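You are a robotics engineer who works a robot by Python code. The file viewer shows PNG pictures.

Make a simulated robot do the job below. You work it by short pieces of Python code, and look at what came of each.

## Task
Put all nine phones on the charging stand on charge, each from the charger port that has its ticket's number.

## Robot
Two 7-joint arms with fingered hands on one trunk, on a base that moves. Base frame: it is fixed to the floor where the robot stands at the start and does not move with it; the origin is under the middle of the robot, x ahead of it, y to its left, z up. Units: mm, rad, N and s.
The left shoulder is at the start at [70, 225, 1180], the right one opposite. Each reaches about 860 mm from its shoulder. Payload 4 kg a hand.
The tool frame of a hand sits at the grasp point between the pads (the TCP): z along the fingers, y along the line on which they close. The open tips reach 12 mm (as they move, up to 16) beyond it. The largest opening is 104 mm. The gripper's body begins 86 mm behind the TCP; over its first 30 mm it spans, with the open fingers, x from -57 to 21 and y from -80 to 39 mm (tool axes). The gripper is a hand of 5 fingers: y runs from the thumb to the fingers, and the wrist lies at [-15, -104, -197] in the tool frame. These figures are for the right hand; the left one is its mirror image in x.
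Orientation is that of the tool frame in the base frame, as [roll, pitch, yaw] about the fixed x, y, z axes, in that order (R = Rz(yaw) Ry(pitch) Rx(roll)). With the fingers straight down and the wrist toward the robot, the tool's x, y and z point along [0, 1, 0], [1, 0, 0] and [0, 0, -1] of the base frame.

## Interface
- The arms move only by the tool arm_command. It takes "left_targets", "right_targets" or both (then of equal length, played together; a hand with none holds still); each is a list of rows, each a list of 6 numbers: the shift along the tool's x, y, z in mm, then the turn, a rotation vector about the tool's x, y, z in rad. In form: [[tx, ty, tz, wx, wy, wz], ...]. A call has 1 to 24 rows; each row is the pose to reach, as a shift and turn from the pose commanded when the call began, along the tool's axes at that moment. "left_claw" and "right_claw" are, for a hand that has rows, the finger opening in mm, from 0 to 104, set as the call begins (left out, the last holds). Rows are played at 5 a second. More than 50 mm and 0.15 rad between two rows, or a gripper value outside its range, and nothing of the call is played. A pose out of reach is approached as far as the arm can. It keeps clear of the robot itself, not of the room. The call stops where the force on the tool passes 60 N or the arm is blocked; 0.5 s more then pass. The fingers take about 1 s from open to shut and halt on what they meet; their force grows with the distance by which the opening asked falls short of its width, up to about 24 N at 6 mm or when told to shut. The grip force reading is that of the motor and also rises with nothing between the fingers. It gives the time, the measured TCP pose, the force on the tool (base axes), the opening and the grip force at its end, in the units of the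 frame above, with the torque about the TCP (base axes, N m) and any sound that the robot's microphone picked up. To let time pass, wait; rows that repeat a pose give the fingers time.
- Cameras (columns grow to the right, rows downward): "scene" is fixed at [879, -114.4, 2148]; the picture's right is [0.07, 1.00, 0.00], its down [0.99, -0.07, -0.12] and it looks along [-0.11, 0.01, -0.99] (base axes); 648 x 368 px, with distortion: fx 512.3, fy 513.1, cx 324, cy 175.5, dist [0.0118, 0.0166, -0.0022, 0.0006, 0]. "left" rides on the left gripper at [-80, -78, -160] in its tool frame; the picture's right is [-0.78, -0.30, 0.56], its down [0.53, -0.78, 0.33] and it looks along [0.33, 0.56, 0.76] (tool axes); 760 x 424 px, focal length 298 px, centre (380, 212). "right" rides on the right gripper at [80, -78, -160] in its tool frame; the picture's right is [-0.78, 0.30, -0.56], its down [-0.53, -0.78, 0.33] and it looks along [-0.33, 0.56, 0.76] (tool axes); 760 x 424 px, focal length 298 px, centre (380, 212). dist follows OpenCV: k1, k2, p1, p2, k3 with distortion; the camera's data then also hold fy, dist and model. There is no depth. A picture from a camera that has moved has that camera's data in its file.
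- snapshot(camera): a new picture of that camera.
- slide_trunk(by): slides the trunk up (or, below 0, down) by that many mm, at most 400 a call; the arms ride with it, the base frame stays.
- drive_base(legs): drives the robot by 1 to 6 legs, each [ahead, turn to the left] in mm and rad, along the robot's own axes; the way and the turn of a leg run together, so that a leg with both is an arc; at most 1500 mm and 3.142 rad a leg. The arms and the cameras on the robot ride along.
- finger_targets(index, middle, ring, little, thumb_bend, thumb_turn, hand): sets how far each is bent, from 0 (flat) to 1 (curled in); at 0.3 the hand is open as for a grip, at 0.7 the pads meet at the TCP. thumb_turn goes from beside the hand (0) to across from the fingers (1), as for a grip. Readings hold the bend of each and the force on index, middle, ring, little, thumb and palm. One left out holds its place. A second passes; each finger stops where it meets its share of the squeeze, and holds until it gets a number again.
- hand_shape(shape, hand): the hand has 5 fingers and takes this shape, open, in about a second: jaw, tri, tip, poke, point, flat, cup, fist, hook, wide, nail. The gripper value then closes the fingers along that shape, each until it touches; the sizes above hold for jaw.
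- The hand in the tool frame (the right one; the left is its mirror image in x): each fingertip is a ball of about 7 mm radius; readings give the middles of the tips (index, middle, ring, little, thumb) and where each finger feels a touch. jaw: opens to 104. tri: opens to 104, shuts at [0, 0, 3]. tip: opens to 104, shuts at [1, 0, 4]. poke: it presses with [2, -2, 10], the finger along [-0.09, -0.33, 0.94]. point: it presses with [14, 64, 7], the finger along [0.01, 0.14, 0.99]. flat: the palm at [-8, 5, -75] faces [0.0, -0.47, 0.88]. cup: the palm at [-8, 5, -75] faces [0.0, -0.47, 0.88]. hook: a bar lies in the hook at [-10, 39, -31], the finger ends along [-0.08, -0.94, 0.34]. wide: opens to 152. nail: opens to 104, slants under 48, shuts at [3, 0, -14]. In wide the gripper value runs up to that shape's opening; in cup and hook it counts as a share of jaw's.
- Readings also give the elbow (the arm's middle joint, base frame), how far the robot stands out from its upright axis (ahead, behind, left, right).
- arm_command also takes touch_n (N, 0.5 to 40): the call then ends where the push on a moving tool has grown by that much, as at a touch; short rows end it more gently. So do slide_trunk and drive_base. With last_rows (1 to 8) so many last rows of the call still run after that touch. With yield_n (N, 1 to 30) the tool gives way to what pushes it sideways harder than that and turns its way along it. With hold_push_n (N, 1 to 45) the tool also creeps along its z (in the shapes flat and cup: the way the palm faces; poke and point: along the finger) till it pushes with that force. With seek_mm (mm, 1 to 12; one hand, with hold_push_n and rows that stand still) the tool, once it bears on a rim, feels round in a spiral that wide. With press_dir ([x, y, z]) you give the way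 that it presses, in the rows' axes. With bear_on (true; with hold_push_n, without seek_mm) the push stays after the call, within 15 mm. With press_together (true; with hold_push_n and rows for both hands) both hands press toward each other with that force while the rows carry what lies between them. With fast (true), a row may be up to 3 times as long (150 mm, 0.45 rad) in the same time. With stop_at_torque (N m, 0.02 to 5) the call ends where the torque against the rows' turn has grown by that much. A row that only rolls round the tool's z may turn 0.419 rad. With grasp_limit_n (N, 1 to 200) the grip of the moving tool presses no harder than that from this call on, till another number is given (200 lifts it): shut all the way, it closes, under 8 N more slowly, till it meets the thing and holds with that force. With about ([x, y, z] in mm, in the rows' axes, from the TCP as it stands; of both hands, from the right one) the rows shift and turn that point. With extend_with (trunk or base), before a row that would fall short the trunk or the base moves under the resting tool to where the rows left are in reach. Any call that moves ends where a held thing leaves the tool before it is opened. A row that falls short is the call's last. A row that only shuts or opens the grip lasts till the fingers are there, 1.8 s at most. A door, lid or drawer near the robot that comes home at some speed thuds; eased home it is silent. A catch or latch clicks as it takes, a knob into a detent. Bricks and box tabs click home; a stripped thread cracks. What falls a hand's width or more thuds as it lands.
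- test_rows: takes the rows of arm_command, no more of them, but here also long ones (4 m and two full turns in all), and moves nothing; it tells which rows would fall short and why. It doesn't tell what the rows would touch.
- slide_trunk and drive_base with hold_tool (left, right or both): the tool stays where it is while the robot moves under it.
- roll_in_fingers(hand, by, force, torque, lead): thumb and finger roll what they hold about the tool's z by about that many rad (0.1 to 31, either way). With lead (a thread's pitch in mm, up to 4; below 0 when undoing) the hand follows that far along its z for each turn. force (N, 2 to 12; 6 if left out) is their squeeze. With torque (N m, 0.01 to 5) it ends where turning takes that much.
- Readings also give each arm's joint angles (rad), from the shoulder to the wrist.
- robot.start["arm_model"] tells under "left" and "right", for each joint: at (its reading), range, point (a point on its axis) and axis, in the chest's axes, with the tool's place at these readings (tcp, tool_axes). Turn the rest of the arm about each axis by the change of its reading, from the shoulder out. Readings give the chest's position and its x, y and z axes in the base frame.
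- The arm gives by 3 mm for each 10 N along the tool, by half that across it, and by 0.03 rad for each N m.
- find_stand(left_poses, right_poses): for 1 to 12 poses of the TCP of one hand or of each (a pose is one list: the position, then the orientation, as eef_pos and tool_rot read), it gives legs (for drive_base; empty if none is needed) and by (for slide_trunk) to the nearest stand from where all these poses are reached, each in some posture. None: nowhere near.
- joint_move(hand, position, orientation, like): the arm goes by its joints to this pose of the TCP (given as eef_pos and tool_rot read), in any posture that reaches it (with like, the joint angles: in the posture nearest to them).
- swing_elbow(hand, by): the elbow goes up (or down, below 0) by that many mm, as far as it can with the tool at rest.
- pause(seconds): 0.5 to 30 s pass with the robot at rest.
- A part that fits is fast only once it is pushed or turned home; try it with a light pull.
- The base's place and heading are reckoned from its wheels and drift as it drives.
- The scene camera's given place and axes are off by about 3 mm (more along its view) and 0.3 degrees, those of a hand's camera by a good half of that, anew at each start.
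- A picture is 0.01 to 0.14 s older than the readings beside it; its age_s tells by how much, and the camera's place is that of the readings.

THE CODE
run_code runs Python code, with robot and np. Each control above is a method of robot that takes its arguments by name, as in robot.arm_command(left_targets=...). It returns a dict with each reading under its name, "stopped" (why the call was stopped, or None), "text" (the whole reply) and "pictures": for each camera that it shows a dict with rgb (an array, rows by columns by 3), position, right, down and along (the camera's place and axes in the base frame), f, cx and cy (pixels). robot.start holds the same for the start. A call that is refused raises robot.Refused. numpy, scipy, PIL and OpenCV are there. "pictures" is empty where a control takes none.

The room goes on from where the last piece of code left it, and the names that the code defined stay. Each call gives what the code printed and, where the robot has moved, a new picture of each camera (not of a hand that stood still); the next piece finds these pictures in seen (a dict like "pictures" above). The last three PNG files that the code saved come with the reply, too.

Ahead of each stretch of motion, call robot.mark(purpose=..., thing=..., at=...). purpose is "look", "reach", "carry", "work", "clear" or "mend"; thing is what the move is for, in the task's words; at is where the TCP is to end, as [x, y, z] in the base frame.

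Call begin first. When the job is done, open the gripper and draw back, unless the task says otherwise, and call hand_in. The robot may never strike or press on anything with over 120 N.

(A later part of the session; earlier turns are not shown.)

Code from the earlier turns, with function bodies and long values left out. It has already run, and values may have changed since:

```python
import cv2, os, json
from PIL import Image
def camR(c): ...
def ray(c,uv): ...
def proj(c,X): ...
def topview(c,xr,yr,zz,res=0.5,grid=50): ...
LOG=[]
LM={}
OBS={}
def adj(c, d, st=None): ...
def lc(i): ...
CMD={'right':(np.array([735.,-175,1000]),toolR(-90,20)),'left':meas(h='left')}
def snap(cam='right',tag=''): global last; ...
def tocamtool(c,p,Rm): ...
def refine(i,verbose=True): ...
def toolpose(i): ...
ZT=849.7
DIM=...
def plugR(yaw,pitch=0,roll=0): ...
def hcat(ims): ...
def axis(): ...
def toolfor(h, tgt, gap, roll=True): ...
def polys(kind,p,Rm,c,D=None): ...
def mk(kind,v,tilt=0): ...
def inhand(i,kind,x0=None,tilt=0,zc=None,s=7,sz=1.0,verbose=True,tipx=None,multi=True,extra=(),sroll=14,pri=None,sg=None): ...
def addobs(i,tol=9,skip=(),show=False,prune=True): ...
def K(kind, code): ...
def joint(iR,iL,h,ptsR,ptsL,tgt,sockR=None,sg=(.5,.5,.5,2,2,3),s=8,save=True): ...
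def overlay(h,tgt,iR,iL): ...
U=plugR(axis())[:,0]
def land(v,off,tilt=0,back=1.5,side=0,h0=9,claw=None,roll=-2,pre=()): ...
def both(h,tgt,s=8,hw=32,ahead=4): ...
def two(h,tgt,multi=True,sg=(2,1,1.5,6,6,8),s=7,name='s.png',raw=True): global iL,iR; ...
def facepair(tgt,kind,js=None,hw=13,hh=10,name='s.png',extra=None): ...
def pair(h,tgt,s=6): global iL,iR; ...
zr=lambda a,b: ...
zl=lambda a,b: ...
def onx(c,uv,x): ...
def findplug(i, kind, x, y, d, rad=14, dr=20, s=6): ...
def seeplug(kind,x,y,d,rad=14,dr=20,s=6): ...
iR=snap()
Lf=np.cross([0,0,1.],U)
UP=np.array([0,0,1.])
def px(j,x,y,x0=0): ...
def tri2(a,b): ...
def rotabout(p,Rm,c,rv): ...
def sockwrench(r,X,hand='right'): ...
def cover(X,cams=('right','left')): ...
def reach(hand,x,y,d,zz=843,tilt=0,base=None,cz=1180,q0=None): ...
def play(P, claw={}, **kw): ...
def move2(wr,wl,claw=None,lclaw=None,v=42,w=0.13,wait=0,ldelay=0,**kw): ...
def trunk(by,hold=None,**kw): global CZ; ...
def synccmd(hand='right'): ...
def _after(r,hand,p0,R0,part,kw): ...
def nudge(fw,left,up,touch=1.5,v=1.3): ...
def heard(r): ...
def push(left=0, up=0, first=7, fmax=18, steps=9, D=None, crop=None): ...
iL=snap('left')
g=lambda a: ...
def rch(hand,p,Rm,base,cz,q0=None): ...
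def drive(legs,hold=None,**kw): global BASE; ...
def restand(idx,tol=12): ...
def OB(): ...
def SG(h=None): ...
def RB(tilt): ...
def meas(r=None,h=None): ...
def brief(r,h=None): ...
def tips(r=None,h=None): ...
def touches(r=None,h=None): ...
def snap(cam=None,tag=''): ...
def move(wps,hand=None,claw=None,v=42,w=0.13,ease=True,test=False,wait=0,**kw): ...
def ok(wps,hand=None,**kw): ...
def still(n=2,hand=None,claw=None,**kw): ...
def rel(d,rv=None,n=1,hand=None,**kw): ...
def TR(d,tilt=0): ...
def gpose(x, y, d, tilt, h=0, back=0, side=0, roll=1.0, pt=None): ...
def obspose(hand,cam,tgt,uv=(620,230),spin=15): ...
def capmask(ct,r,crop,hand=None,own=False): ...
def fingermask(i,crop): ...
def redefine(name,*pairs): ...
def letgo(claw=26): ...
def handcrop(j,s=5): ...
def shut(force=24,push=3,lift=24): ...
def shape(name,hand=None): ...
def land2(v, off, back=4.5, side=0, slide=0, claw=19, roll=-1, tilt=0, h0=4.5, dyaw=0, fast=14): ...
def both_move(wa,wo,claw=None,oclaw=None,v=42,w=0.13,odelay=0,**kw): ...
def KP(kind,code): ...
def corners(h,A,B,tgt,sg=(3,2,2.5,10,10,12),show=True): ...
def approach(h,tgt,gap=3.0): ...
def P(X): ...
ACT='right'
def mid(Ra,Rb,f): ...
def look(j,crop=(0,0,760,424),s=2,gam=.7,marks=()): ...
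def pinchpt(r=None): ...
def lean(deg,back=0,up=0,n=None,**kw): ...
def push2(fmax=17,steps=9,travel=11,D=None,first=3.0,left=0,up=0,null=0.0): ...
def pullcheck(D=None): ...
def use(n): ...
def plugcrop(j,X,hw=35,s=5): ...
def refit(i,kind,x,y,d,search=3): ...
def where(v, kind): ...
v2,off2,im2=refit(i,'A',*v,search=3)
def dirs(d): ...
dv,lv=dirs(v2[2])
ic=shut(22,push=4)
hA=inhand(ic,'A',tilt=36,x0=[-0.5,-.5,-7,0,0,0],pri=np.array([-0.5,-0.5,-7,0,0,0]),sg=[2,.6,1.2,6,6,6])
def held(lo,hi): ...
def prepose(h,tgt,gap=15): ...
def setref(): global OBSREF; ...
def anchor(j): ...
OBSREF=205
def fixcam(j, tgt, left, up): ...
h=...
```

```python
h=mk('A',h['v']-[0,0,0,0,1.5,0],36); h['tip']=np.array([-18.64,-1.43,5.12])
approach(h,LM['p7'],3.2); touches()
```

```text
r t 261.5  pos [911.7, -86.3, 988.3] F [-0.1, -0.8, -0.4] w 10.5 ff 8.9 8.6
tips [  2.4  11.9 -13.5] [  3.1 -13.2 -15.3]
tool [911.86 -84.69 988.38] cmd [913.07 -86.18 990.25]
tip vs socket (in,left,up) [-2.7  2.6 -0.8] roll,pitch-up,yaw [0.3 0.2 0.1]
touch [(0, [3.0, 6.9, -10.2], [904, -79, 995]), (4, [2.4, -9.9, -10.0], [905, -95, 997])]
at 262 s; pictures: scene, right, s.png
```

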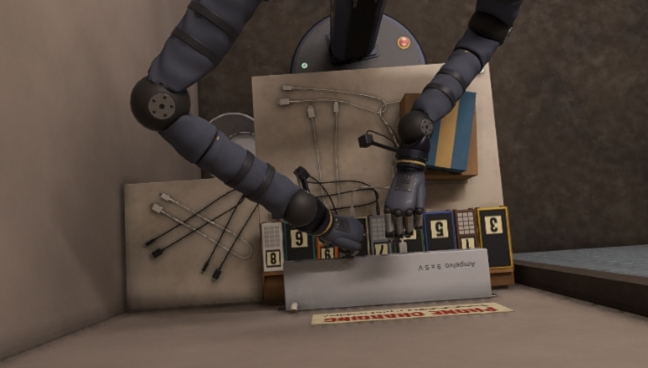

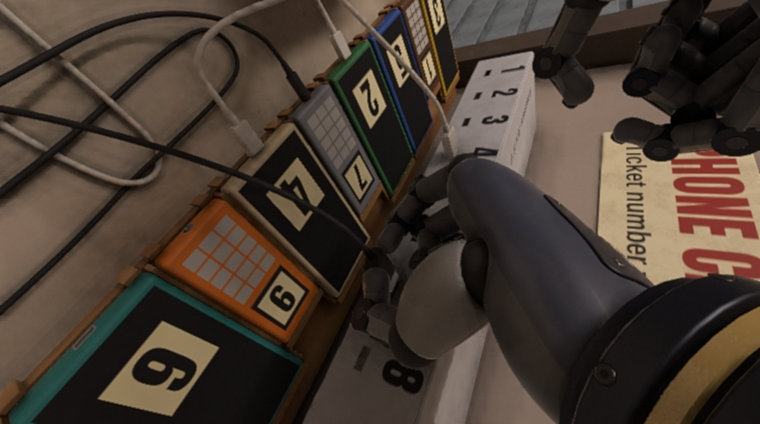

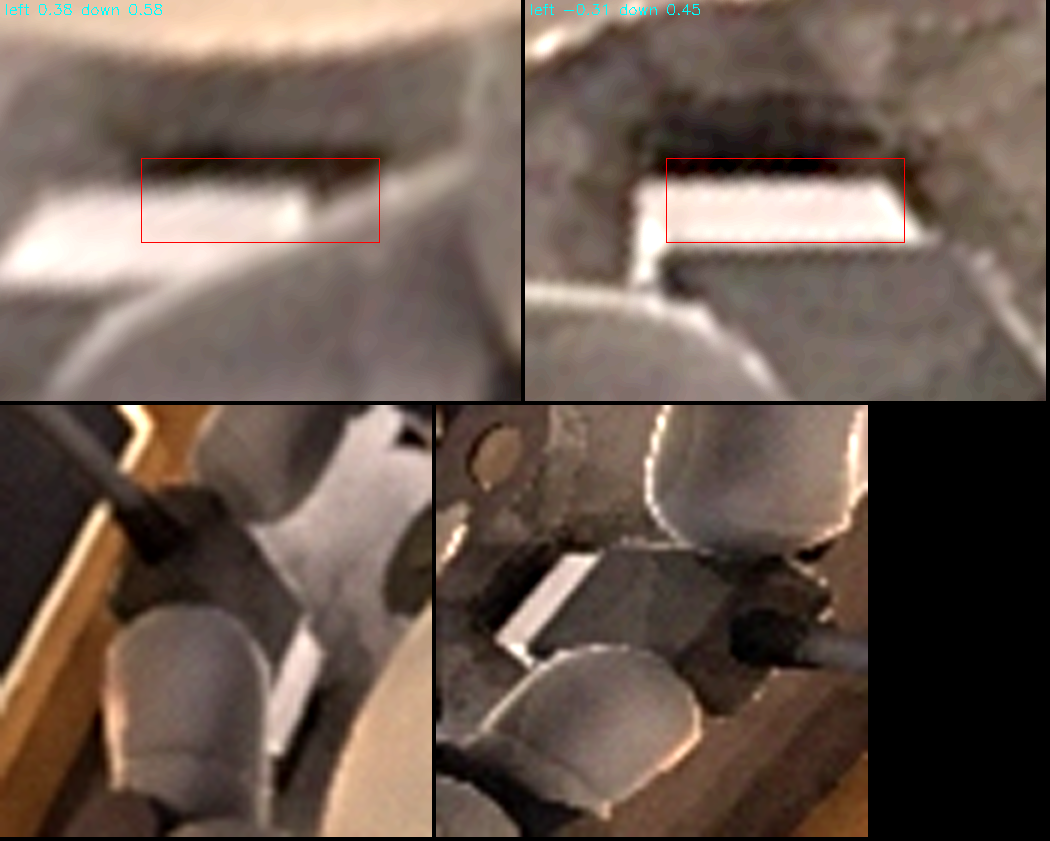

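```python
robot.mark(purpose='work',thing="A plug into port 7",at=(CMD[ACT][0]+13*U).round(0).tolist())
nudge(2.8,-2.3,-0.1,touch=1.8,v=1.6); pair(h,LM['p7']); print([k[1] for k in OBS if k[0]==iL])
```

```text
r t 262.4  pos [913.3, -88.7, 989.6] F [-1.6, 0.3, -0.8] w 10.5 ff 9.0 8.9
tips [  2.4  11.9 -13.5] [  4.6 -14.1 -14.7]
tool [914.94 -88.24 988.12] cmd [915.86 -88.5  990.15]
tip vs socket (in,left,up) [ 0.4 -0.9 -1. ] roll,pitch-up,yaw [0.3 0.2 0.1]
['p5', 'p9']
at 262 s; pictures: scene, right, s.png
```

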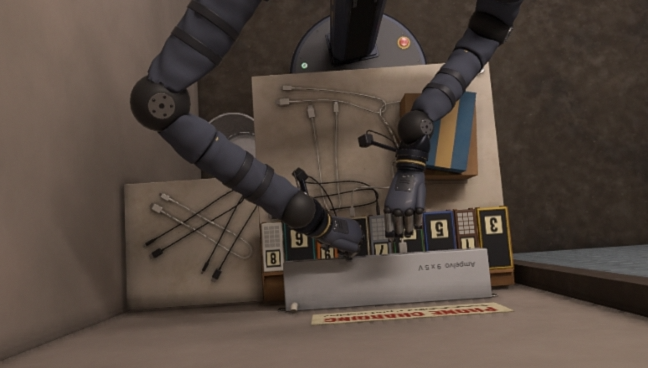

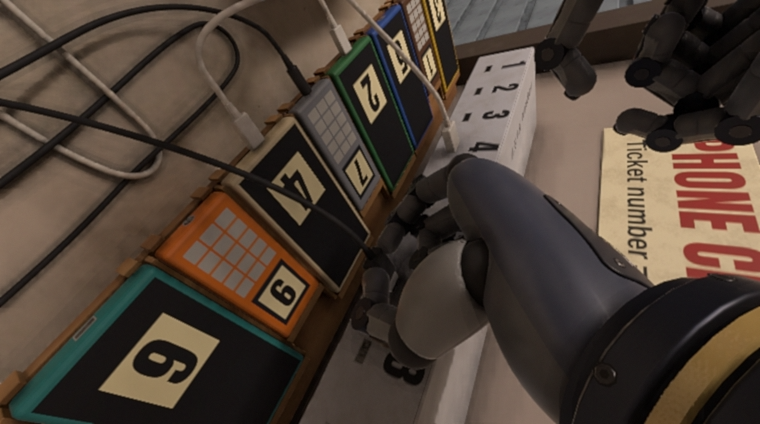

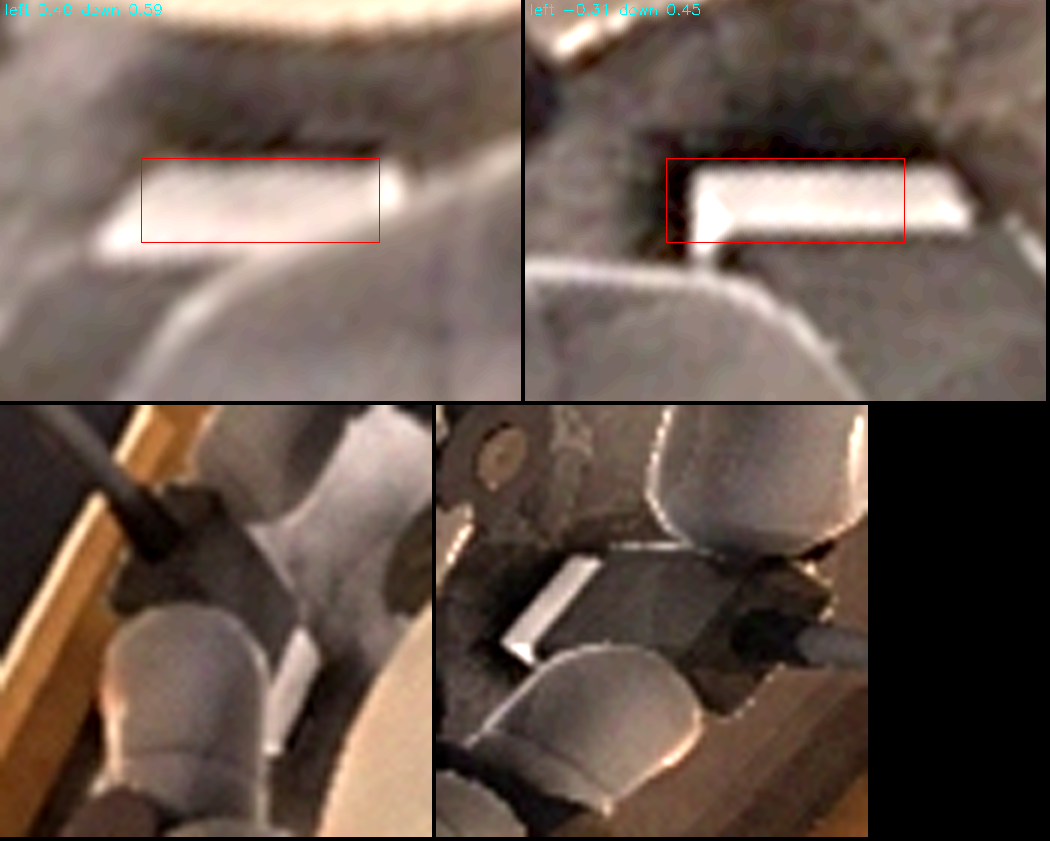

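```python
def enter(left=0,up=0,touch=3.5,far=9):
    x0=meas()[0]; p0,R0=CMD[ACT]; d=left*Lf+up*UP
    r=move([(p0+d+0.2*U,R0),(p0+d+far*U,R0)],v=1.3,ease=False,touch_n=touch); tips(); print('in',round((meas()[0]-x0)@U,1)); return r
enter(1.1,0.2); pair(h,LM['p7'])
```

```text
r t 264.2 stopped in row 6 touch pos [917.0, -88.0, 988.6] F [-4.1, -0.7, -0.9] w 9.4 ff 20.4 21.7
tips [  4.   12.5 -12.6] [  3.6 -14.6 -15.2]
in 3.7
tool [916.61 -86.35 988.16] cmd [917.   -87.39 990.35]
tip vs socket (in,left,up) [ 2.1  1.  -1. ] roll,pitch-up,yaw [0.3 0.2 0. ]
at 264 s; pictures: scene, s.png
```

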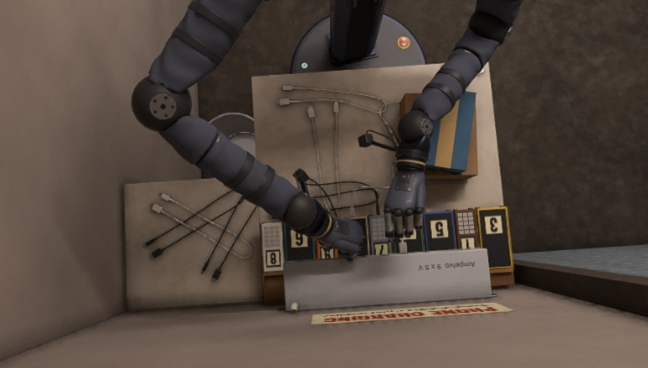

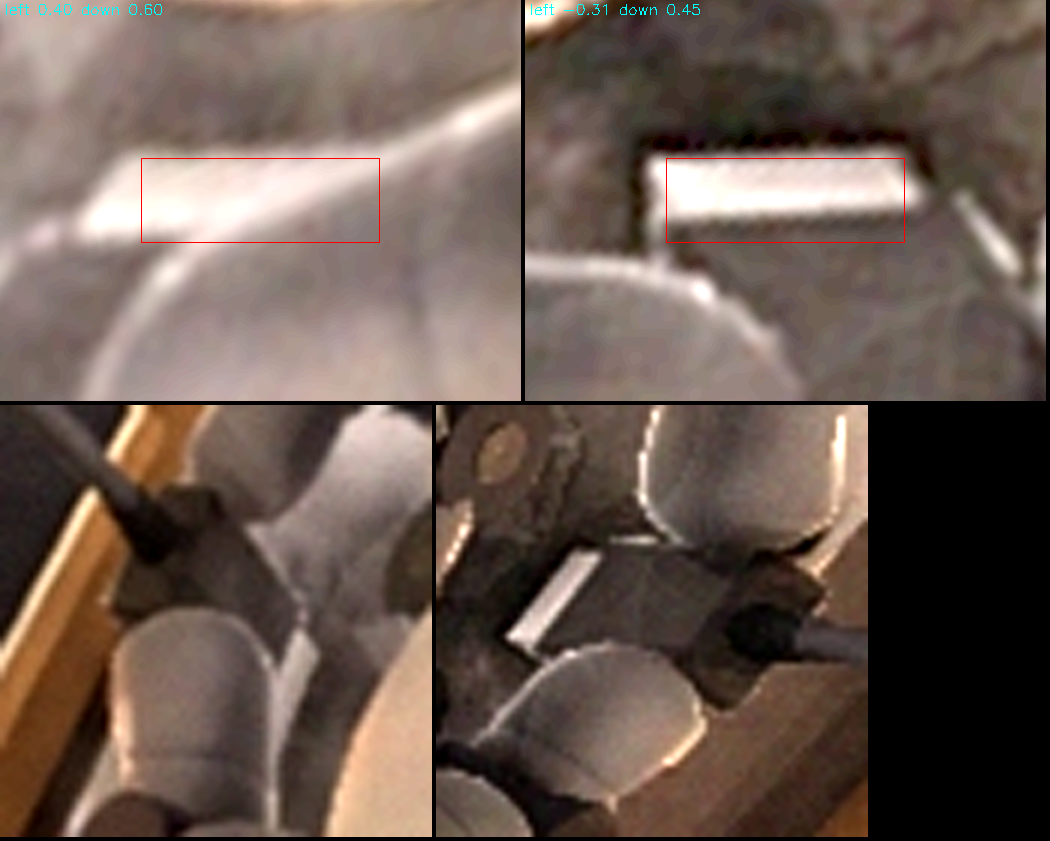

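```python
def home(fmax=16,travel=9.5,first=3.0):
    x0=meas()[0]; got=push2(fmax=fmax,steps=7,travel=travel,first=first)
    if not got and max(last[ACT+'_finger forces'][1:4])>2.5:
        d=(meas()[0]-x0)@U; fa=-np.array(last[ACT+'_force'])@U
        lean(10,back=max(0,(fa-7)*0.5),up=1.0); got=push2(fmax=fmax,steps=6,travel=travel-d,first=1.8)
    return got
got=home(); pair(h,LM['p7'])
```

```text
r t 264.8  pos [917.5, -87.7, 988.7] F [-6.8, -0.5, -0.8] w 9.4 ff 20.3 22.3
r t 265.2  pos [918.1, -87.2, 989.8] F [-8.3, -1.1, 0.0] w 9.5 ff 21.1 22.6
r t 265.6  pos [918.7, -86.3, 988.8] F [-10.6, 0.5, -0.4] w 9.5 ff 21.7 22.2 [21.7, 0.0, 0.7, 0.1, 22.2, 0.0]
r t 266.0  pos [921.0, -88.5, 987.9] F [-14.2, -0.3, -0.1] w 9.5 ff 20.9 22.8 [20.9, 0.0, 6.0, 0.0, 22.8, 0.0]
travel 4.0
tips [  4.   12.5 -12.6] [  4.6 -14.8 -14.3]
touch [(0, [2.4, 6.9, -7.6], [915, -81, 992]), (2, [-32.7, 8.0, -38.9], [929, -74, 1037]), (4, [1.7, -7.8, -7.8], [916, -96, 995])]
r t 267.0  pos [924.7, -87.2, 990.6] F [-5.7, -0.9, -1.2] w 9.6 ff 20.0 22.2
tilt 39.8
r t 267.5  pos [924.8, -87.1, 990.6] F [-9.1, -1.1, -2.5] w 9.6 ff 20.3 23.0
r t 268.1  pos [926.4, -86.6, 990.5] F [-9.8, -0.2, -0.8] w 10.1 ff 21.1 22.9
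['heard: snap'] in 1.7
travel 1.7
tips [  3.7  11.8 -13.4] [  4.2 -15.1 -14.9]
touch [(0, [1.8, 6.5, -8.0], [920, -80, 995]), (4, [2.4, -8.9, -7.9], [920, -95, 996])]
tool [926.62 -86.57 990.65] cmd [930.03 -87.18 993.31]
tip vs socket (in,left,up) [11.   1.3  4.5] roll,pitch-up,yaw [0.4 9.7 1.6]
at 268 s; pictures: scene, right, t.png, s.png
```

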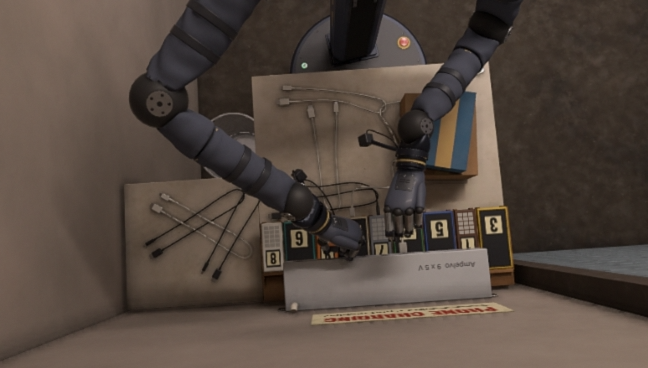

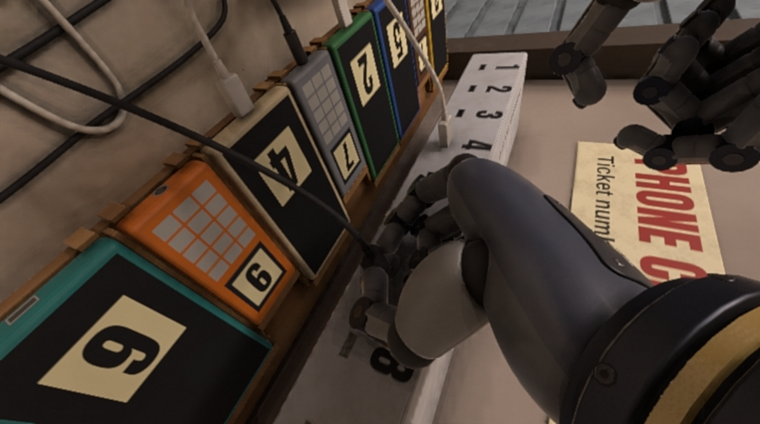

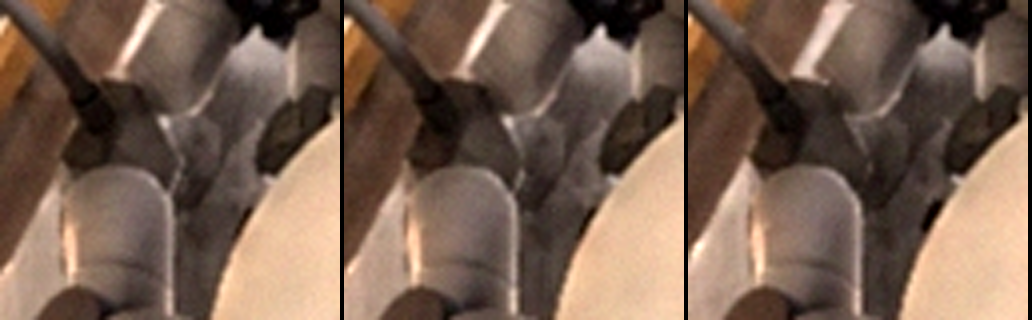

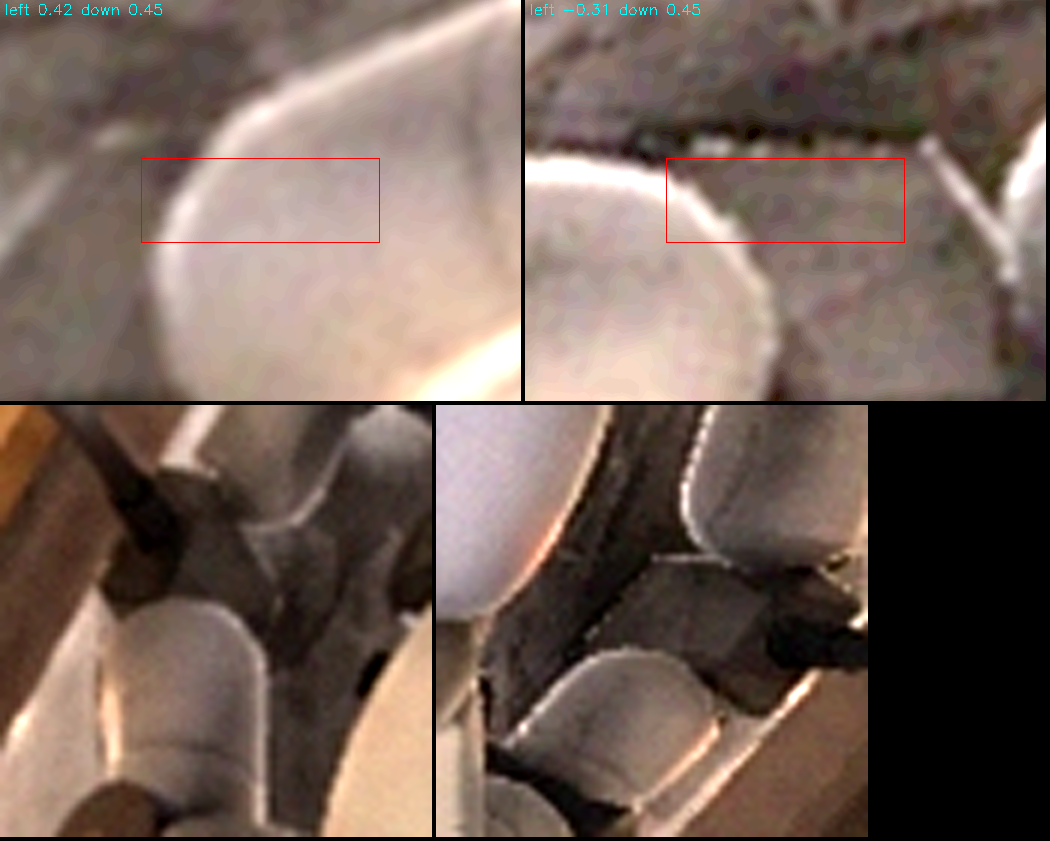

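```python
x0=meas()[0]; r=rel(2.2*U+0.5*UP); print(heard(r),(meas()[0]-x0)@U); tips(); touches(); pair(h,LM['p7']); print([k[1] for k in OBS if k[0]==iL])
```

```text
r t 268.9  pos [926.8, -86.5, 990.9] F [-11.6, -0.3, -1.2] w 10.1 ff 21.6 23.4
[] 0.39941786458281014
tips [  3.7  11.8 -13.4] [  4.2 -15.1 -14.9]
touch [(0, [2.6, 6.6, -7.4], [920, -80, 994]), (4, [2.3, -8.9, -7.6], [920, -95, 996])]
tool [927.08 -86.44 990.85] cmd [932.23 -87.2  993.81]
tip vs socket (in,left,up) [11.4  1.4  4.7] roll,pitch-up,yaw [0.5 9.6 1.6]
['p5']
at 269 s; pictures: scene, s.png
```

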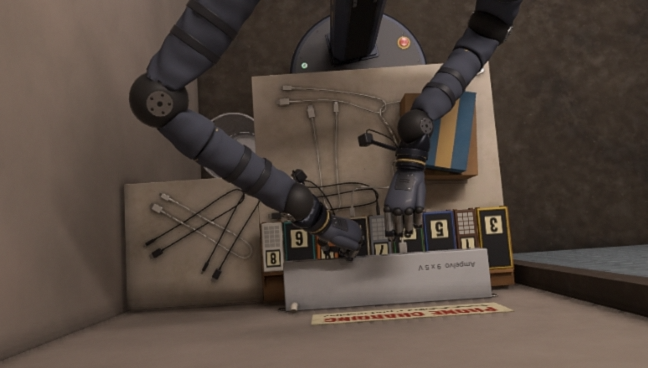

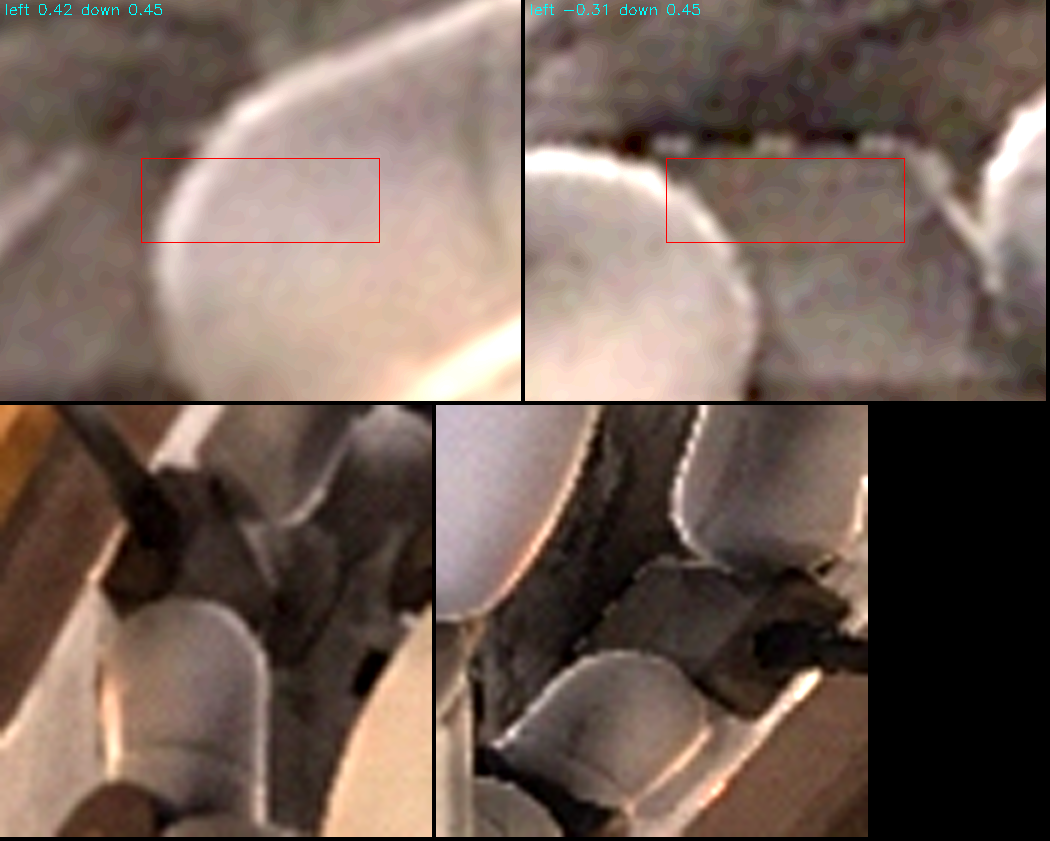

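```python
pullcheck(); letgo(18); use('p7')
p0,R0=CMD['right']
robot.mark(purpose='reach',thing="front black cable's barrel plug",at=[790,-237,880])
r=move([(p0+[-16,0,14],R0),(p0+[-60,-70,40],TR(-20,28))])
i=snap(); addobs(i); refine(i); j=snap('left'); addobs(j); refine(j)
def portcheck(js,tgt,kind='A'):
    ims=[]
    for j in js:
        c=lc(j); u_=proj(c,tgt-10*U).round().astype(int); u_=np.clip(u_,28,[732,396]); crop=(u_[0]-28,u_[1]-28,u_[0]+28,u_[1]+28); im=look(j,crop,7)
        for n,q in polys(kind,tgt-U*(DIM[kind]['L']/2+0.3),plugR(axis()),c):
            if n in('bs','b'): cv2.polylines(im,[((q-crop[:2]+.5)*7).round().astype(np.int32)],True,(0,255,0),1)
        ims.append(im)
    return hcat(ims)
Image.fromarray(portcheck([i,j],LM['p7'])).save('t.png')
iS=snap('scene'); Image.fromarray(topview(lc(iS),(450,900),(-330,350),ZT+3,res=0.55)).save('a.png')
```

```text
r t 269.7  pos [926.5, -88.1, 992.4] F [-0.9, -0.9, -3.3] w 9.4 ff 18.8 20.1
r t 270.2  pos [925.3, -87.7, 990.8] F [2.3, -1.7, -0.5] w 9.0 ff 17.6 19.9
pull 2.3 []
r t 271.5  pos [923.3, -87.5, 990.7] F [0.2, -1.0, 0.1] w 19.0 ff 0.1 0.1
r t 273.0  pos [865.1, -158.1, 1032.2] F [0.6, -0.1, 0.1] w 19.0 ff 0.0 0.1
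pic 232 ['p2', 'p3', 'p5', 'p6', 's8', 't8', 's6', 't6', 's9', 't9', 't7', 't2'] shift [1.7 1.2 1. ] rot [ 2.9  1.7 -4.6] rms 0.23
pic 233 ['p5', 'p6', 'p8', 'p9'] shift [ 0.7  1.2 -0.3] rot [-0.7  0.1 -1.8] rms 0.11
at 273 s; pictures: scene, right, t.png, a.png
```

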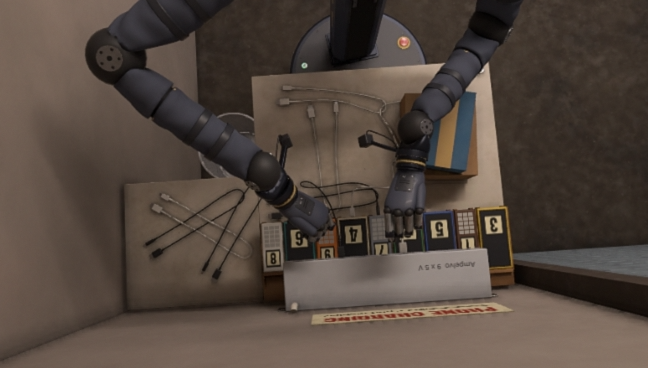

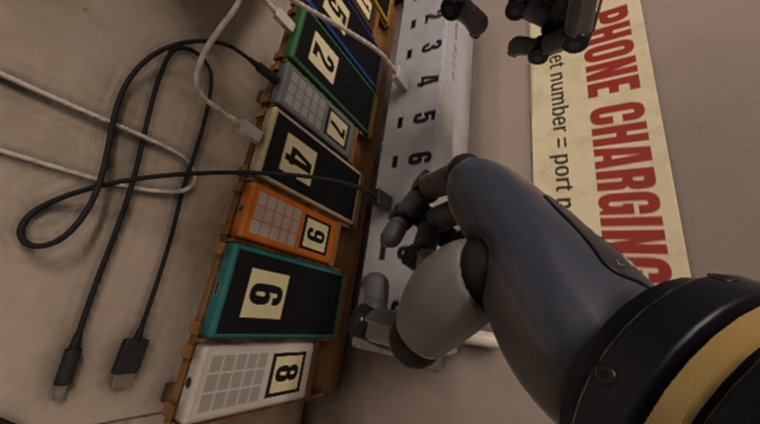

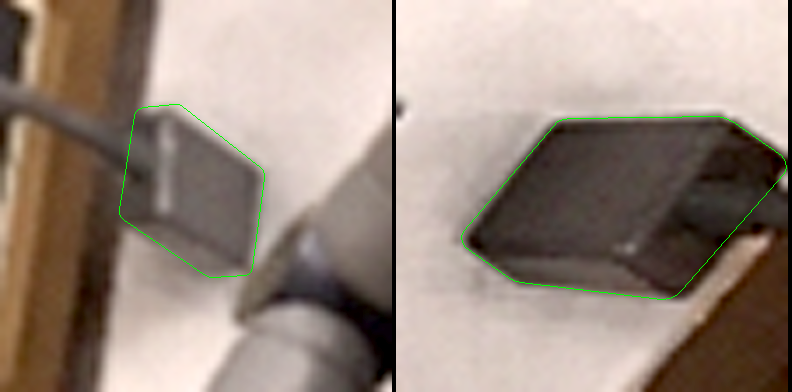

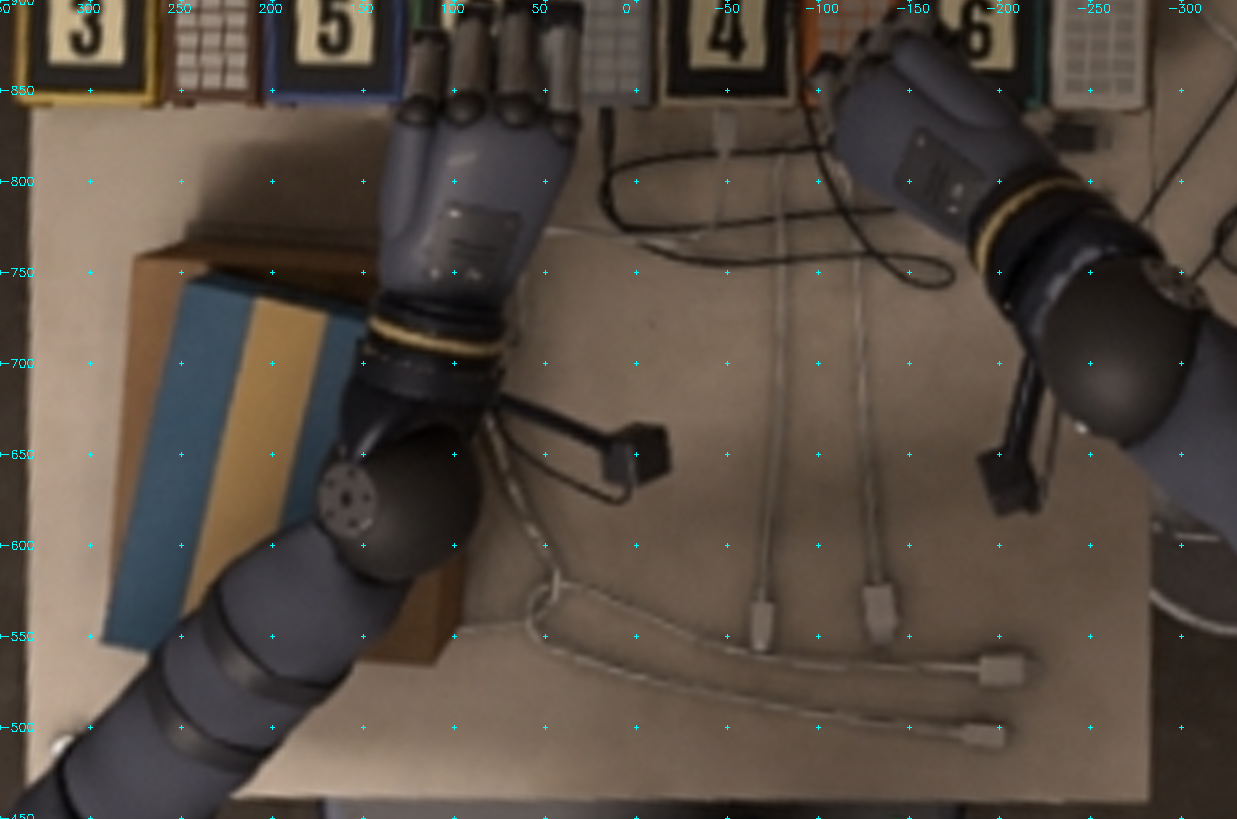

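```python
js=[k for k,e in enumerate(LOG) if e['r']['time']==214.1]; print([(k,LOG[k]['cam']) for k in js])
jo=[k for k in js if LOG[k]['cam']=='right'][-1]; ja=[k for k in js if LOG[k]['cam']=='left'][-1]
pv,Rv=toolpose(ja); co=tocamtool(lc(jo),pv,Rv)
def onx(q,x): o,d=ray(co,np.array([110+(q[0]+.5)/6-.5,130+(q[1]+.5)/6-.5])); return (o+d*(x-o[0])/d[0]).round(1)
for n,q,x in [('DIP cap',(310,780),-13),('PIP cap',(522,790),-15),('PIP rim',(560,845),-15),('MCP',(735,490),-8),('MCP rim',(800,535),-8),('phalanx back',(700,715),-5),('thumb IP',(15,350),-11)]: print(n,onx(q,x))
WHITE=False; vb,im=findplug(i,'B',790,-240,-90); va,im2=findplug(i,'A',822,-237,-90); print(vb,va)
Image.fromarray(hcat([im,im2,topview(lc(i),(720,870),(-300,-80),ZT+3,res=0.35,grid=20)])).save('a.png')
```

```text
[(172, 'left'), (173, 'right')]
DIP cap [-13.   25.2 -16.7]
PIP cap [-15.   41.3 -36.3]
PIP rim [-15.   49.1 -35.4]
MCP [ -8.   27.6 -76. ]
MCP rim [ -8.   36.4 -78.6]
phalanx back [ -5.   46.  -53.3]
thumb IP [-11.  -33.5 -23.2]
[ 789.94 -243.87  -86.14] [ 823.68 -239.72  -91.48]
at 273 s; pictures: a.png
```

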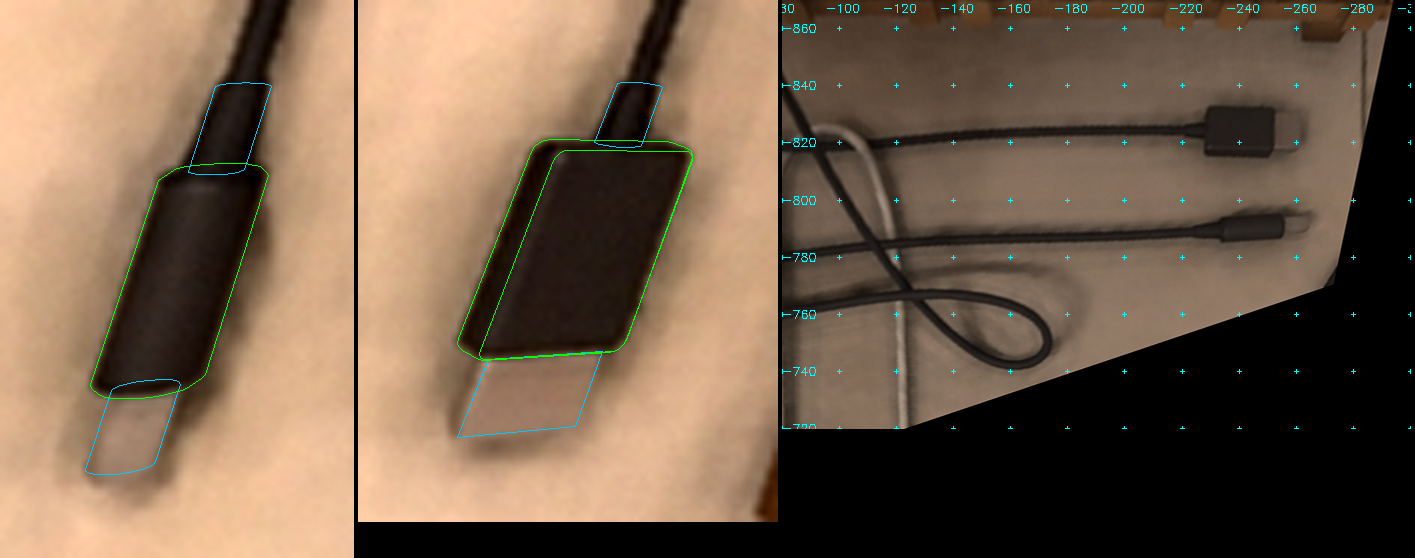

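```python
def land3(kind,v,off,rear=5.5,side=0,slide=0,claw=19,roll0=None,roll=0.3,tilt=0,h0=5.0,dyaw=0,pre=(),wo=None,fix=True):
    # rear: pads this far ahead of the plug's rear end
    global i
    back=DIM[kind]['L']/2-rear-8*np.sin(np.radians(tilt)); roll0=roll if roll0 is None else roll0
    pg,Rg=gpose(v[0],v[1],v[2],tilt,back=back,side=side,roll=roll0); pg[:2]-=off[:2]; dv,lv=dirs(v[2]); ims=[]
    w1=list(pre)+[(pg+[0,0,h0+22],Rg)]
    if len(pre) or wo is not None or CMD[ACT][0][2]>pg[2]+h0+35:
        if not ok(w1+[(pg,Rg)]): return None
        r=both_move(w1,wo,claw=claw) if wo is not None else move(w1,claw=claw)
        i=snap(); addobs(i); refine(i,False); v,off,im=refit(i,kind,*v,search=3); ims.append(im)
        pg,Rg=gpose(v[0],v[1],v[2],tilt,back=back,side=side,roll=roll0); pg[:2]-=off[:2]
    r=move([(pg+[0,0,h0+8],Rg),(pg+[0,0,h0],Rg)],claw=claw,v=10,touch_n=5)
    i=snap(); addobs(i); refine(i,False); v1,off1,im=refit(i,kind,*v,search=1.5); ims.append(im); e=where(v1,kind)
    if r['stopped']: tips(); touches(); Image.fromarray(hcat(ims)).save('s.png'); return v1,off1
    c=dv*float(np.clip(rear-e[0],-3,3))*0.8 if fix else np.zeros(3)
    p2,R2=gpose(v[0],v[1],v[2]+dyaw,tilt,back=0,side=0,roll=roll); R1=mid(Rg,R2,.6); pg=pg+c
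    w=[(pg+slide*lv*.85+[0,0,h0-.5],R1),(pg+slide*lv+[0,0,1.5],R2)] if slide else [(pg+[0,0,h0-2],R2)]
    r=move(w+[(pg+slide*lv+[0,0,-5],R2)],v=4,ease=False,touch_n=3.0); tips(); touches()
    i=snap(); addobs(i); refine(i,False); s=np.sign(slide)*max(0,abs(slide)-3)
    v2,off2,im=refit(i,kind,*(v1+np.r_[(s*lv)[:2],dyaw]),search=4.5 if slide else 1.5); where(v2,kind); ims.append(im)
    print('hand dir',round(np.degrees(np.arctan2(*(-SG()*toolpose(i)[1][[1,0],0]))),1))
    Image.fromarray(hcat(ims)).save('s.png'); return v2,off2
THING="black cable's barrel plug to phone 1"; DEST=[826,217,895]
po,Ro=obspose('left',(645,280,1085),LM['s1']+[-14,0,0]); pl,Rl=CMD['left']
wo=[(np.array([865,200,1090.]),mid(Rl,Ro,.5)),(po,Ro)]
print(ok(wo,'left'))
v2,off2=land3('B',vb,np.zeros(3),rear=5.8,side=-3,slide=-14.5,claw=14,roll0=6,h0=4.5,dyaw=-9,pre=[(np.array([785,-228,960.]),TR(-72,6))],wo=wo)
```

```text
True
r t 275.6  pos [789.3, -243.9, 869.5] F [0.3, 0.7, 0.1] w 13.9 ff 0.0 0.1
l t 275.6  pos [829.6, 327.2, 1031.2] F [-0.7, 0.1, 1.0] w 18.8 ff 0.1 0.0
plug [ 789.8  -243.77  -85.98] off [ 0.63  0.3  -0.79]
r t 276.9  pos [789.7, -242.0, 847.5] F [0.6, 0.0, -0.6] w 13.9 ff 0.0 0.0
plug [ 790.39 -243.56  -85.72] off [ 1.94  0.7  -1.42]
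pads from rear, side, height [ 6.1 -2.5 11.5]
r t 278.7 stopped in row 6 touch pos [773.9, -242.2, 842.9] F [-0.4, 0.1, 1.3] w 13.9 ff 1.6 0.0
tips [  3.4  14.6 -13.7] [  2.8 -15.  -16. ]
touch [(0, [5.4, 12.3, -6.9], [787, -238, 850])]
plug [ 776.81 -242.82  -95.06] off [ 1.88  1.06 -0.96]
pads from rear, side, height [ 7.5 -2.2  7.1]
hand dir -95.3
at 279 s; pictures: scene, right, left, s.png
```

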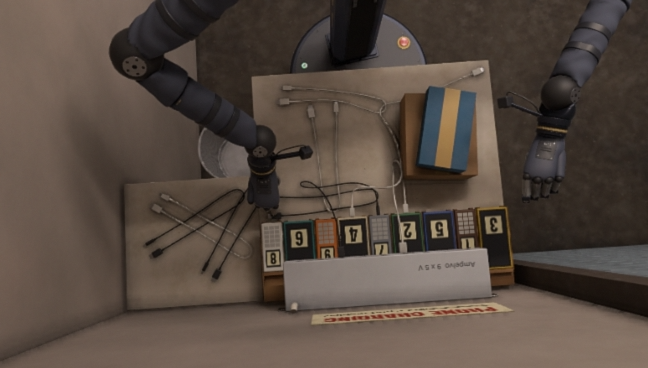

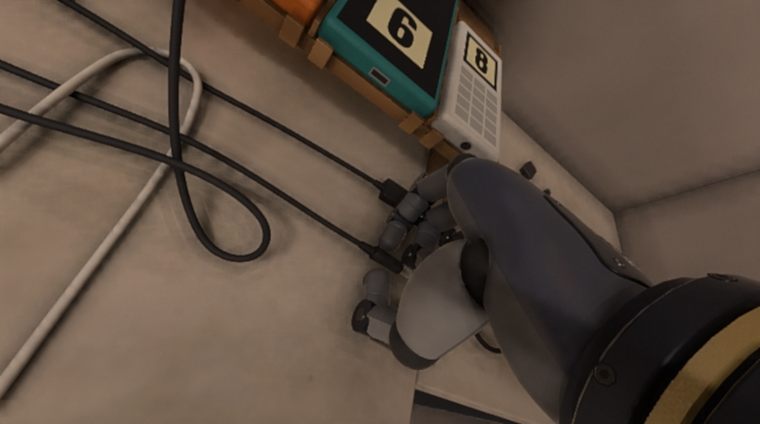

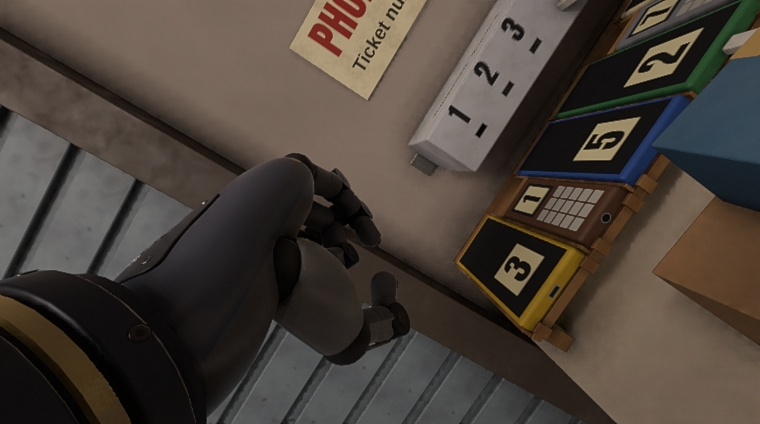

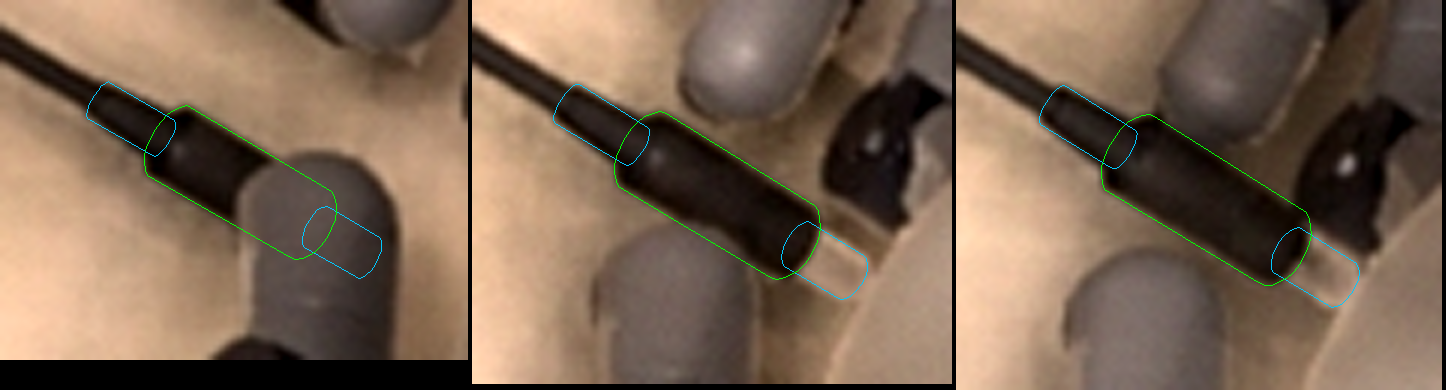

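```python
dv,lv=dirs(v2[2]); r=rel(-1.4*dv+1.0*lv+[0,0,.3])
ic=shut(22); hB=inhand(ic,'B',zc=4.0); Image.fromarray(hB['im']).save('t.png')
if held(1.5,9):
    p0,R0=CMD[ACT]; wp=[(p0+[-8,-70,35],TR(-92)),(np.array([750,-455,965.]),TR(-85))]
    if ok(wp): r=move(wp,v=36); tips(); print(last['right_elbow'])
```

```text
r t 279.8  pos [776.6, -241.0, 844.4] F [-0.5, 0.1, -0.2] w 14.6 ff 0.7 0.0
r t 280.5  pos [775.9, -242.6, 843.0] F [-0.1, -1.5, 3.2] w 15.2 ff 2.5 0.3
r t 281.4  pos [776.1, -242.4, 842.9] F [1.0, -0.4, 1.6] w 8.7 ff 2.3 0.6
tips [  4.6   9.7 -14.1] [  2.  -11.  -16.3]
r t 282.3  pos [775.8, -242.4, 842.8] F [0.7, -0.7, 3.5] w 5.6 ff 20.3 17.9
tips [  4.    7.9 -13.9] [  3.2 -10.4 -16.8]
r t 283.5  pos [774.7, -241.6, 865.2] F [-0.3, -0.4, 0.0] w 4.6 ff 17.4 17.2
tips [  4.    7.9 -13.9] [  3.2  -9.  -15.9]
touch [(0, [2.3, 3.9, -10.9], [779, -240, 876]), (4, [2.2, -5.4, -12.0], [769, -239, 877])]
inhand 240 [ -1.93  -0.09 -10.98  -0.9    5.75   0.  ] prior [  3.6   -0.15 -10.9 ] tip [-20.19  -0.37 -12.81] cost 121
r t 285.6  pos [749.1, -453.7, 964.1] F [0.0, -0.5, -0.2] w 4.3 ff 19.3 18.0
tips [  4.    7.9 -13.9] [  3.2  -9.  -15.9]
[434.4, -489.2, 1389.2]
at 286 s; pictures: scene, right, s.png, t.png
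```

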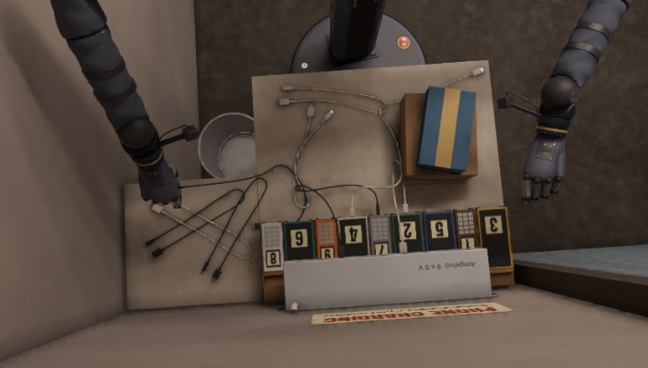

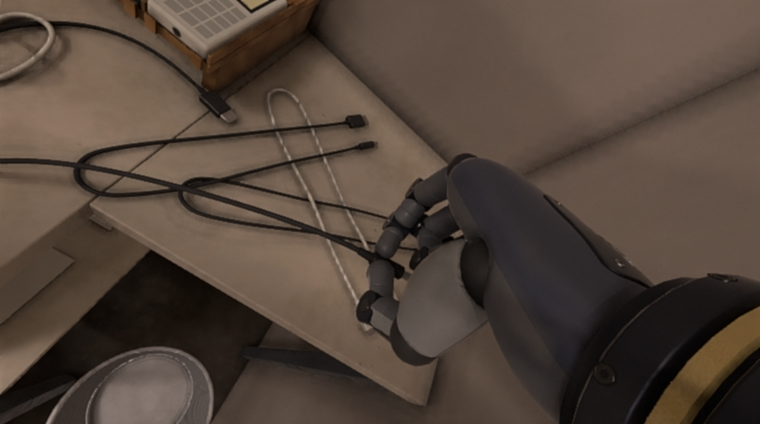

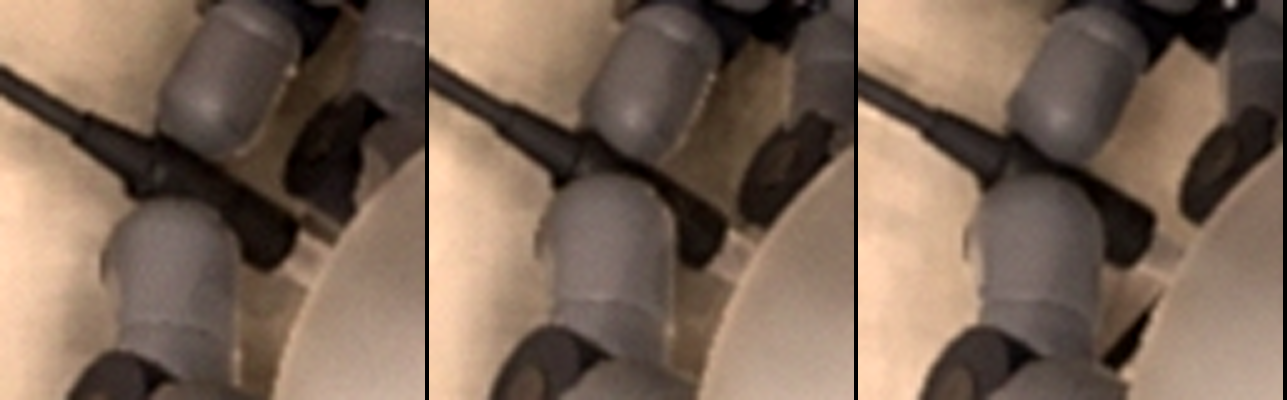

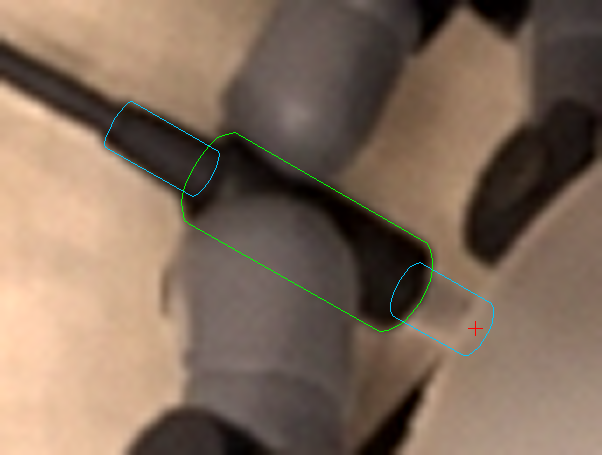

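```python
def table(xr=(450,900),yr=(-480,120),res=0.5,name='a.png',n=3):
    js=[snap('scene') for _ in range(n)]; c=dict(lc(js[-1])); c['rgb']=np.mean([LOG[j]['c']['rgb'] for j in js],0).astype(np.uint8)
    im=topview(c,xr,yr,ZT+3,res=res); Image.fromarray((255*(im/255.)**.8).astype(np.uint8)).save(name)
table()
```

```text
at 287 s; pictures: a.png
```

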